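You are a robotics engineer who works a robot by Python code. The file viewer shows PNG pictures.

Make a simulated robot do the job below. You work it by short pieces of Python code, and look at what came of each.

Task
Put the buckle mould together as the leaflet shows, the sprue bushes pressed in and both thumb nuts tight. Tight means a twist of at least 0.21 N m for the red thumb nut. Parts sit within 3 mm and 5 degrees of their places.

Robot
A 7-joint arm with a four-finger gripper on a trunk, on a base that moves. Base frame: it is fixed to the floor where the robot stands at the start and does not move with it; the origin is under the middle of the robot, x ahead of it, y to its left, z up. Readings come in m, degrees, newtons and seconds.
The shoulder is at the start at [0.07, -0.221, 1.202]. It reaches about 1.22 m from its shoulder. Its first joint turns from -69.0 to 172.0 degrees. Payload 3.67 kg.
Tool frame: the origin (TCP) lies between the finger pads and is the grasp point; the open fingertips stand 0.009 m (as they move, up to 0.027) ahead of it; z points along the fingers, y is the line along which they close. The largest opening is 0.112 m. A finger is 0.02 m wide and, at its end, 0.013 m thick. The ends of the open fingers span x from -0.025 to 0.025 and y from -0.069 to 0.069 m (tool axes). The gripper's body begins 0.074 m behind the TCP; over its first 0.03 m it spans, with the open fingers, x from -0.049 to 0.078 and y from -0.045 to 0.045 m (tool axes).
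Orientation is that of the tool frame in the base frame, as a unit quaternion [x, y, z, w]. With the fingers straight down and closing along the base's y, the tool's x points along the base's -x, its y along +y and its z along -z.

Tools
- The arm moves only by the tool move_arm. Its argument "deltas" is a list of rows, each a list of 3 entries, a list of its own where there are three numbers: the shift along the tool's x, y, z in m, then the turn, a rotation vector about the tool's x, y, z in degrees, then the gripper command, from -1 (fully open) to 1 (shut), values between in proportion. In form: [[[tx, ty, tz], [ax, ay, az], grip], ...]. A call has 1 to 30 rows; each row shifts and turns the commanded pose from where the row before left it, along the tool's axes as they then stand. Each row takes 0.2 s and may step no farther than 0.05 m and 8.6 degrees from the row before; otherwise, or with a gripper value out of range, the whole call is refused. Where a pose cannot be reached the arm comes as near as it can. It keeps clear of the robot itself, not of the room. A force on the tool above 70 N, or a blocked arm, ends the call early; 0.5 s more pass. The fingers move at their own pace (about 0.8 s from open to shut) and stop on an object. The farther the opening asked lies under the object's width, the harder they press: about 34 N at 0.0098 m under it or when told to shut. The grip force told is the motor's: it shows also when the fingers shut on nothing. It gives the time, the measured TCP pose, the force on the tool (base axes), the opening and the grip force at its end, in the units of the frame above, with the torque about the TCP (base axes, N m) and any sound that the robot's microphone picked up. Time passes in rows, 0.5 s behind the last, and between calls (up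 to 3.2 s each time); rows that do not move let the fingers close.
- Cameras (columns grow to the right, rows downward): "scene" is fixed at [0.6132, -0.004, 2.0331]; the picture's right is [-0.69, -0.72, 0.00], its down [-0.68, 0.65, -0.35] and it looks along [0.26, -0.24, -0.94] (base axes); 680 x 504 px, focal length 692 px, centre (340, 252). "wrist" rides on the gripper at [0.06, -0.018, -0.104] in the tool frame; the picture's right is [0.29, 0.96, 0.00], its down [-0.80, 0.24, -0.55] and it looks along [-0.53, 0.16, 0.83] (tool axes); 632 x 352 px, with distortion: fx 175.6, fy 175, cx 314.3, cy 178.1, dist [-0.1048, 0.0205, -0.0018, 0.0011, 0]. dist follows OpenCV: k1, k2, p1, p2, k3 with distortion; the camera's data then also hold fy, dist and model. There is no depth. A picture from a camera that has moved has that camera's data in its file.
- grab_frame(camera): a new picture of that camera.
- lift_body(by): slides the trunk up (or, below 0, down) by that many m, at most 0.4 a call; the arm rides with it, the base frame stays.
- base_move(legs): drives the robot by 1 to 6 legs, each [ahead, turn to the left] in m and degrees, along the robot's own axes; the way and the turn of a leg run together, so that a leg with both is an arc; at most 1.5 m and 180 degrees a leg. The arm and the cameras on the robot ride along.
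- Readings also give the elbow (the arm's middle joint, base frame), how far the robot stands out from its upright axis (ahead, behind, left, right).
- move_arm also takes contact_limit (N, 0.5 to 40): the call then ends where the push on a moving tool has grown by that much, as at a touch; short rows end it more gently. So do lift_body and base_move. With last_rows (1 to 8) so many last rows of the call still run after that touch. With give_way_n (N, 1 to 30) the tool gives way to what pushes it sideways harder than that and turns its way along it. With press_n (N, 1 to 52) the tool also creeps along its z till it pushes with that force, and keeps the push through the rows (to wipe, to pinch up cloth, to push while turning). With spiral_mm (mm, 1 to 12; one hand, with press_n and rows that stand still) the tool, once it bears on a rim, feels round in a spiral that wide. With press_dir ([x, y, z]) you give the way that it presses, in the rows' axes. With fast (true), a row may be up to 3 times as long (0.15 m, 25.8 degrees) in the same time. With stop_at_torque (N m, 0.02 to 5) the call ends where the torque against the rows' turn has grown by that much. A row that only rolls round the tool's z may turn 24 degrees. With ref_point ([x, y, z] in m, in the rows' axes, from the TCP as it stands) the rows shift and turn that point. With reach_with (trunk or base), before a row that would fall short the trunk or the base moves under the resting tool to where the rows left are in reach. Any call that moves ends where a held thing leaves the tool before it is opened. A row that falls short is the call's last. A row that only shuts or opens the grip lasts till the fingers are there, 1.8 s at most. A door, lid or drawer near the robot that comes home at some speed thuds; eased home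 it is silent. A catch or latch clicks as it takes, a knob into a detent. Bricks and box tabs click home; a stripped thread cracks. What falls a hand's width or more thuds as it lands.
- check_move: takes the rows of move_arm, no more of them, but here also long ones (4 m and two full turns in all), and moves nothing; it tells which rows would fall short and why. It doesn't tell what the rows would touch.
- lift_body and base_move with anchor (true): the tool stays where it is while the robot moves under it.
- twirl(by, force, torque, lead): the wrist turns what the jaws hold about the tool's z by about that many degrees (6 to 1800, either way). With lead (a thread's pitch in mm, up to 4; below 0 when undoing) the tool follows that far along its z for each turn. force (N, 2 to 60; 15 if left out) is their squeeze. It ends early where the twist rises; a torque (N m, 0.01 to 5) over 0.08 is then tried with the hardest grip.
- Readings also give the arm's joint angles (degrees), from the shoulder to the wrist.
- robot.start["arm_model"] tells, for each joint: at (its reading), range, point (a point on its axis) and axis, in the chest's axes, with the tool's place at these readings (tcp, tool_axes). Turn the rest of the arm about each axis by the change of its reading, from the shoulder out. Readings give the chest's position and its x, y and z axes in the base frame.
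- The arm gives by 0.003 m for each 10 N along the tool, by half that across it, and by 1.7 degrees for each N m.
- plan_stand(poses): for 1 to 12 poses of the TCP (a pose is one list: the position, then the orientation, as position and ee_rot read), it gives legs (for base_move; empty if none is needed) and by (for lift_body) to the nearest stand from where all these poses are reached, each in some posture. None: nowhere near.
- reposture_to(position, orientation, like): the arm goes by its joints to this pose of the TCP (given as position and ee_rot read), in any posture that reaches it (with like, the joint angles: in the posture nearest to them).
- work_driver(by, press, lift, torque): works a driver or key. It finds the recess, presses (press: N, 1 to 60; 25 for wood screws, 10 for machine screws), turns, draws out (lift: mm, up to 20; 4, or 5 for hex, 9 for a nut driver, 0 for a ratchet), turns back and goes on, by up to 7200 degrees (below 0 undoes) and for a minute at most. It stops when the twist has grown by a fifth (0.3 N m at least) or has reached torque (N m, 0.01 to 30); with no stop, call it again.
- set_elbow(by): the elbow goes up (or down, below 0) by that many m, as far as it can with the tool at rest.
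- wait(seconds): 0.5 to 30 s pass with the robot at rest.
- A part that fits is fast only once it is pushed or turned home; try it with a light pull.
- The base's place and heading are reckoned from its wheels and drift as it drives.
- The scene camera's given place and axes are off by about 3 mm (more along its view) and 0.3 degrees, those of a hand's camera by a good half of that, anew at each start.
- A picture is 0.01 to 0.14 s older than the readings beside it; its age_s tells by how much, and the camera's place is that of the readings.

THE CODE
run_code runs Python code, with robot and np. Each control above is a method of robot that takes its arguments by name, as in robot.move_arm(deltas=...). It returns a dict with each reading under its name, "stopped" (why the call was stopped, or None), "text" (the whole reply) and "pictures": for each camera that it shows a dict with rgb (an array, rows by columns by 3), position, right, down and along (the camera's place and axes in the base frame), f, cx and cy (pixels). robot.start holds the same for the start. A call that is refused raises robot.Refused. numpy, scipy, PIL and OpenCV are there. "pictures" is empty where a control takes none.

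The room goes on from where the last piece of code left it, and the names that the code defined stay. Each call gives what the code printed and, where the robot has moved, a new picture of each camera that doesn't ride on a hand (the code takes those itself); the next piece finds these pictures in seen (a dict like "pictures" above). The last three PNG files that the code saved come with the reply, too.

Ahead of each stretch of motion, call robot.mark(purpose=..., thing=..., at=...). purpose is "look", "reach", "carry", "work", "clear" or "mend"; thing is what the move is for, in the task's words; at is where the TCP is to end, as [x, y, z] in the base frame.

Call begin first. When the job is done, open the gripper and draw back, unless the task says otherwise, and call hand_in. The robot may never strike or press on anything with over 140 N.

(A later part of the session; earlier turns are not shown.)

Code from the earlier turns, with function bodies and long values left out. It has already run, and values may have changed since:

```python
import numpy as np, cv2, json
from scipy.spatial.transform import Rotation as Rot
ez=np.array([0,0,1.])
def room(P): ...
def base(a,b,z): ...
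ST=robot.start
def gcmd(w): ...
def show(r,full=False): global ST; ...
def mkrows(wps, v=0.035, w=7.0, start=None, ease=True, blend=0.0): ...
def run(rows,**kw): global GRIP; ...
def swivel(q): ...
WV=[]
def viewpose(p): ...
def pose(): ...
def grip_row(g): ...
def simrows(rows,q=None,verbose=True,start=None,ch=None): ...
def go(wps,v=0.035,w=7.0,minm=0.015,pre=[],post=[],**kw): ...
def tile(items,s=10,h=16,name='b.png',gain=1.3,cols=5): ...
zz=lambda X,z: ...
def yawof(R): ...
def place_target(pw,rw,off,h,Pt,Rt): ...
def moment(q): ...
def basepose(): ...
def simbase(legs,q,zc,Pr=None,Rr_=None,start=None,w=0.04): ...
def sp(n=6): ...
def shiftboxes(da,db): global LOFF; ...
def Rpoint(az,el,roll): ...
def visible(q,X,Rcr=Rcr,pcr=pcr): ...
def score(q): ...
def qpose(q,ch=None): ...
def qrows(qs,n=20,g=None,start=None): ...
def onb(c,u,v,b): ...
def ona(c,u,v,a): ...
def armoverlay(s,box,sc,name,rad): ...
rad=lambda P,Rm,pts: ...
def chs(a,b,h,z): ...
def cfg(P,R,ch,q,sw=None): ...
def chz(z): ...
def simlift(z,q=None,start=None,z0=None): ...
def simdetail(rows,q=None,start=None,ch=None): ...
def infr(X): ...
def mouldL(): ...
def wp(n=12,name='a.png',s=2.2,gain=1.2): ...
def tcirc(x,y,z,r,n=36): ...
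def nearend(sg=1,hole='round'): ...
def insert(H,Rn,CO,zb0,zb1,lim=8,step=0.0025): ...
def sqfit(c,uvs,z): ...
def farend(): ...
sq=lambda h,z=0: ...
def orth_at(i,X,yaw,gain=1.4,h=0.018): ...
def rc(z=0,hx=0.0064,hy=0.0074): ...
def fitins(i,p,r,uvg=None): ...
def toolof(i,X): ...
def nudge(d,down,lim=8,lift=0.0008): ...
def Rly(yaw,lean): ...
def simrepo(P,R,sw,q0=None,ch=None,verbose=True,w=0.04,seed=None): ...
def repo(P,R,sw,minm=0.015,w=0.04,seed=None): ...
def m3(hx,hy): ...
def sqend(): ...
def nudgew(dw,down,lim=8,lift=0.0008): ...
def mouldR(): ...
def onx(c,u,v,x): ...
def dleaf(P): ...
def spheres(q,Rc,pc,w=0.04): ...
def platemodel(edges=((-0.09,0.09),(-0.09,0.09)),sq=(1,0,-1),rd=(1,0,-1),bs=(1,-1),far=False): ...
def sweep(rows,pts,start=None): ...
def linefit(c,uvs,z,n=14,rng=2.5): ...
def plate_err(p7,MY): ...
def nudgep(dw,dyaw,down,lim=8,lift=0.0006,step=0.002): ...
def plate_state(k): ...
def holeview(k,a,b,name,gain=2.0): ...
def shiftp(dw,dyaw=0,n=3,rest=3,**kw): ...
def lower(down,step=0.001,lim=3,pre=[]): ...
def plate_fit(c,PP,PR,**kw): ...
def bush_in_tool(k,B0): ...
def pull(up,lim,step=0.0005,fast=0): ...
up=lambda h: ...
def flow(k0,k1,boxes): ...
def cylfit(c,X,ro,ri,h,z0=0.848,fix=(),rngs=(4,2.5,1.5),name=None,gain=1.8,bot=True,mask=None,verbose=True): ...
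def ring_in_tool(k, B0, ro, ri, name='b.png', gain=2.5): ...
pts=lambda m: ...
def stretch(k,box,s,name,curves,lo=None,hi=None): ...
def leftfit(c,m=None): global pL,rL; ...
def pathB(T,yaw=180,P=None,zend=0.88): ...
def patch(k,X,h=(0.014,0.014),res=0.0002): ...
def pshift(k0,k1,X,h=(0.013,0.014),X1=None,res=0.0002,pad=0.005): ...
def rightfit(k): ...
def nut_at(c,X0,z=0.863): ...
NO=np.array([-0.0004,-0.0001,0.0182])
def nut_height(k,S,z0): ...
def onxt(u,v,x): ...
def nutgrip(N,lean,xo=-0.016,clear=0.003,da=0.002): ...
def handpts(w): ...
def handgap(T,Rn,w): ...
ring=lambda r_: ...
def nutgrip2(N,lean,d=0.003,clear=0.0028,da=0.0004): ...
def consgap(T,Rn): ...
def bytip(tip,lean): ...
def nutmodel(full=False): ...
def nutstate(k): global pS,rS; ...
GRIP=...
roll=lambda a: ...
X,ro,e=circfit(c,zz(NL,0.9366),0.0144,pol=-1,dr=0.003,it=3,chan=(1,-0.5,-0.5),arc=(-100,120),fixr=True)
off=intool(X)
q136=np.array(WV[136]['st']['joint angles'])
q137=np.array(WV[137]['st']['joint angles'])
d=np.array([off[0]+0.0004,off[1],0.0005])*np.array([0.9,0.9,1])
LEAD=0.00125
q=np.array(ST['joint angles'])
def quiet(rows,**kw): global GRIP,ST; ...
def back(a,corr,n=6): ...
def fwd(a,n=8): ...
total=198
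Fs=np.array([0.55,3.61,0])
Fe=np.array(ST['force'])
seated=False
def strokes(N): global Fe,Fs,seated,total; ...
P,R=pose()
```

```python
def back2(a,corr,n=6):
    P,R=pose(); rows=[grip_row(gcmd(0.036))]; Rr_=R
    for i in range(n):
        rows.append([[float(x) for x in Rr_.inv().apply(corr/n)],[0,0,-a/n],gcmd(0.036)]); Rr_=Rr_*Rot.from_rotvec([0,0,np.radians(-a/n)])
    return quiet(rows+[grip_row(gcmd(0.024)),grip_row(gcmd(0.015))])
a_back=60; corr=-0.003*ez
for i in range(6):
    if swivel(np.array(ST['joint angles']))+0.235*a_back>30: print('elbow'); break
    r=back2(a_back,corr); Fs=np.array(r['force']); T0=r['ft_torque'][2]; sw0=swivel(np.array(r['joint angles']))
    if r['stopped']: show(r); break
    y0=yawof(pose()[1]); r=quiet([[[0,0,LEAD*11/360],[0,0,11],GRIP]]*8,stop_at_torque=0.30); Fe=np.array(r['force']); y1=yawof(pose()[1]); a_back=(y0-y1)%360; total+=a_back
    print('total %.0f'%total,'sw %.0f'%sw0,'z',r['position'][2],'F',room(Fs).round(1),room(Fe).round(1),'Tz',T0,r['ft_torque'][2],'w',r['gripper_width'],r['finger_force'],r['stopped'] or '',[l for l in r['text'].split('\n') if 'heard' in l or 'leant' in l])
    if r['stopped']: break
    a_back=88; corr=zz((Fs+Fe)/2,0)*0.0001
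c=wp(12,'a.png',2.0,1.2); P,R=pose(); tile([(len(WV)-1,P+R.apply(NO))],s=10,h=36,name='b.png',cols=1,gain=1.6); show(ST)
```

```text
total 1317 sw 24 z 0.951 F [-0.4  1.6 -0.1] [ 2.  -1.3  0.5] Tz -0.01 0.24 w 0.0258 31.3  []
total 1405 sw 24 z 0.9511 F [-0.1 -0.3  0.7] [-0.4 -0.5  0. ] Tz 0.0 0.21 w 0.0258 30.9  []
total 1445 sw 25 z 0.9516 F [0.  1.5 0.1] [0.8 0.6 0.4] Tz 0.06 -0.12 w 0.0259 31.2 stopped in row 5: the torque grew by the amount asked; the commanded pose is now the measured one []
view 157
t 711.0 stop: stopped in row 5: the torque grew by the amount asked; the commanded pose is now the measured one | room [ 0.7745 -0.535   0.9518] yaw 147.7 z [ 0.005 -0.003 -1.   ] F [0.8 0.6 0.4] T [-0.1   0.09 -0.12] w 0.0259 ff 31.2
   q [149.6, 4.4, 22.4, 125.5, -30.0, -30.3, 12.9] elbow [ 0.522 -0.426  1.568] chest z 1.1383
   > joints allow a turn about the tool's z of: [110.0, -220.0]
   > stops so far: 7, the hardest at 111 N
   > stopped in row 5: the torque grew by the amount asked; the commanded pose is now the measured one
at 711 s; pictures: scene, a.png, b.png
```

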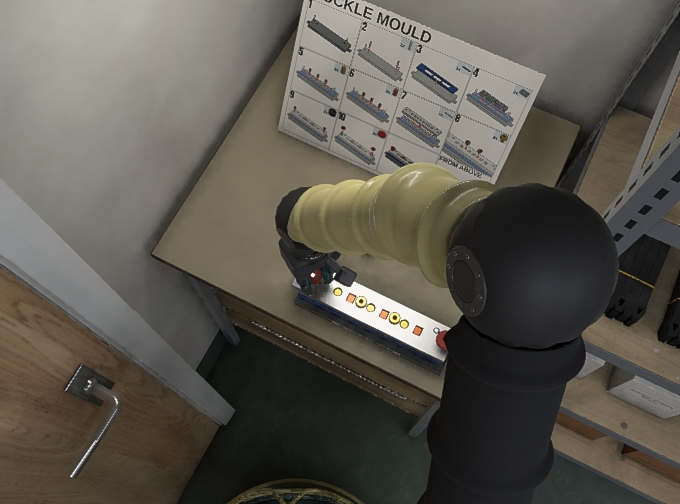

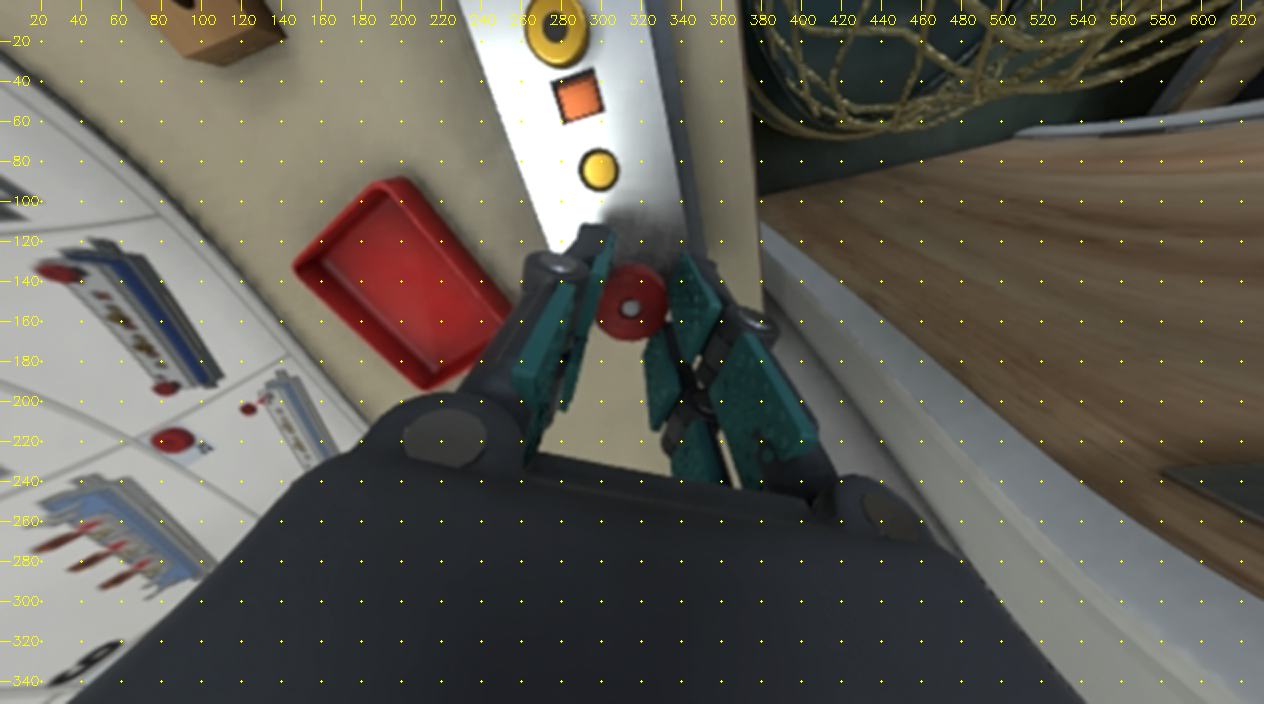

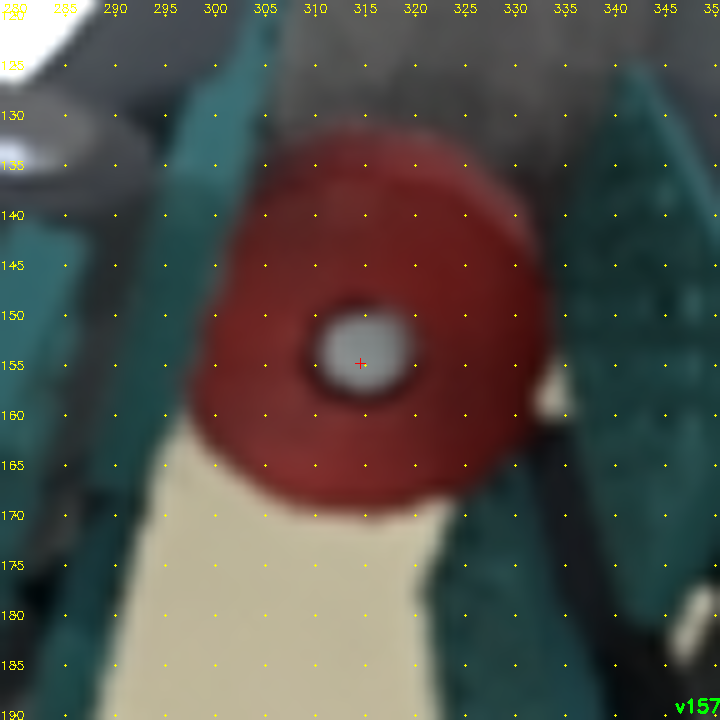

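```python
rows=[[[0,0,LEAD*8/360],[0,0,8.0],GRIP]]*5
q,m,e=simrows(rows)
print(m,e,swivel(q))
if m>0.015 and e<0.003 and swivel(q)>2:
    robot.mark(purpose='work',thing='thumb nut',at=[float(x) for x in pose()[0]])
    r=run(rows,stop_at_torque=0.25)
    print(r['ft_torque'], swivel(np.array(r['joint angles'])))
```

```text
sim 5 rows q [152.  -3.  18. 125. -13. -27.  37.] sw 6 err 0.000 dq 5 |  | elbow [ 0.57 -0.38  1.58]
0.14348477723182324 6.057462965143024e-07 6.04465501516247
t 711.7 stop: stopped in row 2: the torque grew by the amount asked; the commanded pose is now the measured one | room [ 0.7743 -0.5352  0.9515] yaw 145.6 z [ 0.008 -0.002 -1.   ] F [-0.   0.9  1. ] T [-0.07  0.12 -0.04] w 0.0259 ff 31.4
   q [149.7, 4.0, 22.1, 125.5, -29.0, -30.0, 13.9] elbow [ 0.524 -0.424  1.571] chest z 1.1383
   > joints allow a turn about the tool's z of: [100.0, -220.0]
   > stops so far: 7, the hardest at 111 N
   > stopped in row 2: the torque grew by the amount asked; the commanded pose is now the measured one
[-0.11, 0.09, -0.04] 14.251923649405834
at 712 s; pictures: scene
```

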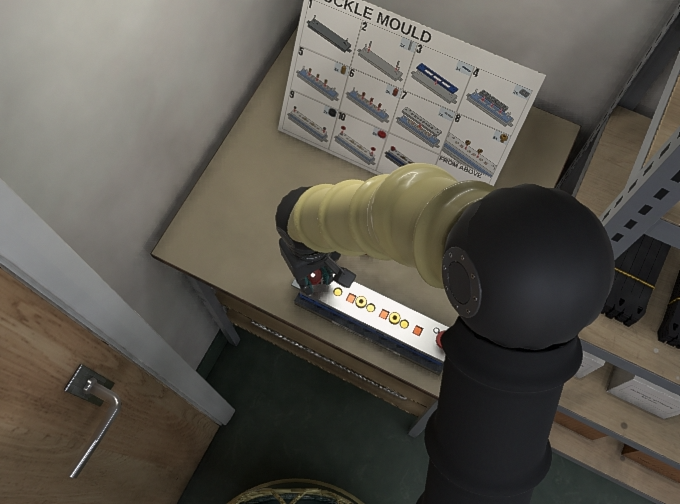

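```python
P,R=pose()
for tgt in [(0.7743,-0.535,1.08),(0.76,-0.60,1.08),(0.80,-0.56,1.08),(0.74,-0.56,1.08)]:
    rows=[grip_row(gcmd(0.042))]+mkrows([(zz(P,1.0),None,gcmd(0.042)),(base(*tgt),None,gcmd(0.07))],0.03,7.0)
    print(tgt); print(simrows(rows)[1:])
```

```text
(0.7743, -0.535, 1.08)
sim 7 rows q [160.  10.  26. 122. -25. -46.  11.] sw 19 err 0.000 dq 3 |  | elbow [ 0.44 -0.37  1.61]
(np.float64(0.13286571154286017), np.float64(1.9207470836495763e-06))
(0.76, -0.6, 1.08)
sim 8 rows q [157.  13.  23. 117. -27. -48.   7.] sw 21 err 0.000 dq 3 |  | elbow [ 0.43 -0.41  1.59]
(np.float64(0.10006085158280045), np.float64(1.9207470836495763e-06))
(0.8, -0.56, 1.08)
sim 7 rows q [157.   9.  27. 117. -25. -47.  10.] sw 19 err 0.000 dq 4 |  | elbow [ 0.46 -0.39  1.6 ]
(np.float64(0.1328577523586632), np.float64(1.9207470836495763e-06))
(0.74, -0.56, 1.08)
sim 7 rows q [160.  13.  23. 123. -27. -46.   8.] sw 20 err 0.000 dq 3 |  | elbow [ 0.41 -0.38  1.61]
(np.float64(0.1172236944330437), np.float64(1.9207470836495763e-06))
at 712 s; pictures: none, as the robot has not moved
```

```python
P,R=pose(); tgt=base(0.7743,-0.535,1.08)
robot.mark(purpose='clear',thing='thumb nut',at=[float(x) for x in tgt])
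r=go([(zz(P,1.0),None,gcmd(0.042)),(tgt,None,-1.0)],v=0.03,pre=[grip_row(gcmd(0.042))])
c=wp(12,'a.png',2.2,1.2)
s=sp(6)
from PIL import Image
im=Image.fromarray(np.clip(s['rgb'],0,255).astype(np.uint8)).crop((270,240,480,400)).resize((1260,960),Image.BICUBIC); im.save('b.png')
```

```text
sim 7 rows q [160.  10.  26. 122. -25. -46.  11.] sw 19 err 0.000 dq 3 |  | elbow [ 0.44 -0.37  1.61]
t 713.8 stop: None | room [ 0.775  -0.5354  1.0804] yaw 145.7 z [ 0.011 -0.001 -1.   ] F [ 0.5  0.3 -0.3] T [0.02 0.02 0.02] w 0.112 ff 0.2
   q [159.8, 10.2, 26.5, 122.3, -24.8, -45.5, 11.1] elbow [ 0.438 -0.374  1.613] chest z 1.1389
   > joints allow a turn about the tool's z of: [100.0, -220.0]
   > stops so far: 7, the hardest at 111 N
view 158
at 714 s; pictures: scene, a.png, b.png
```

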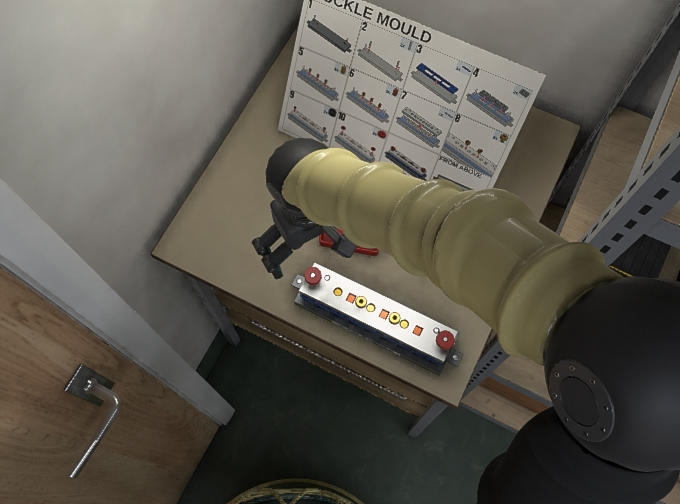

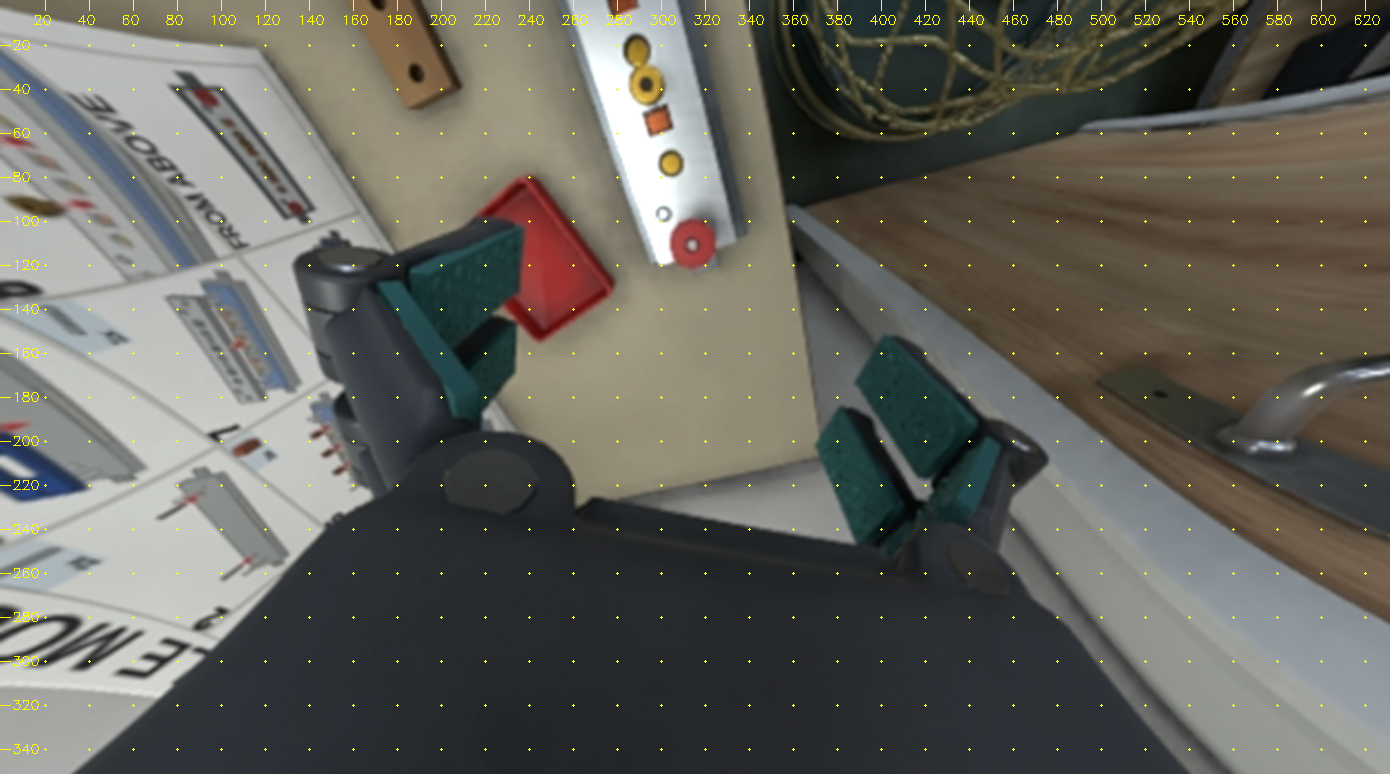

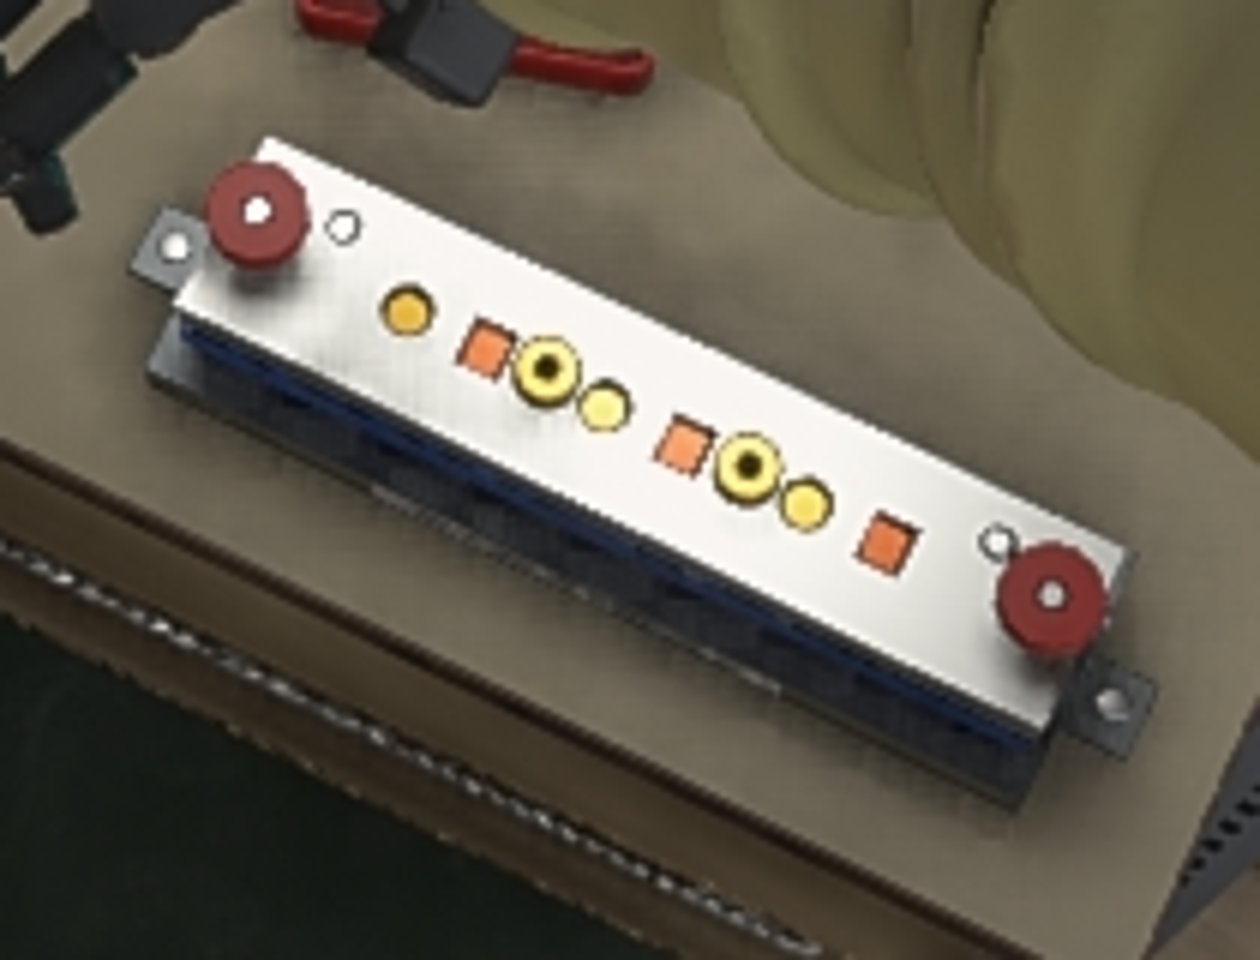

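Request:
hand_in()

```text
Handed in.
```

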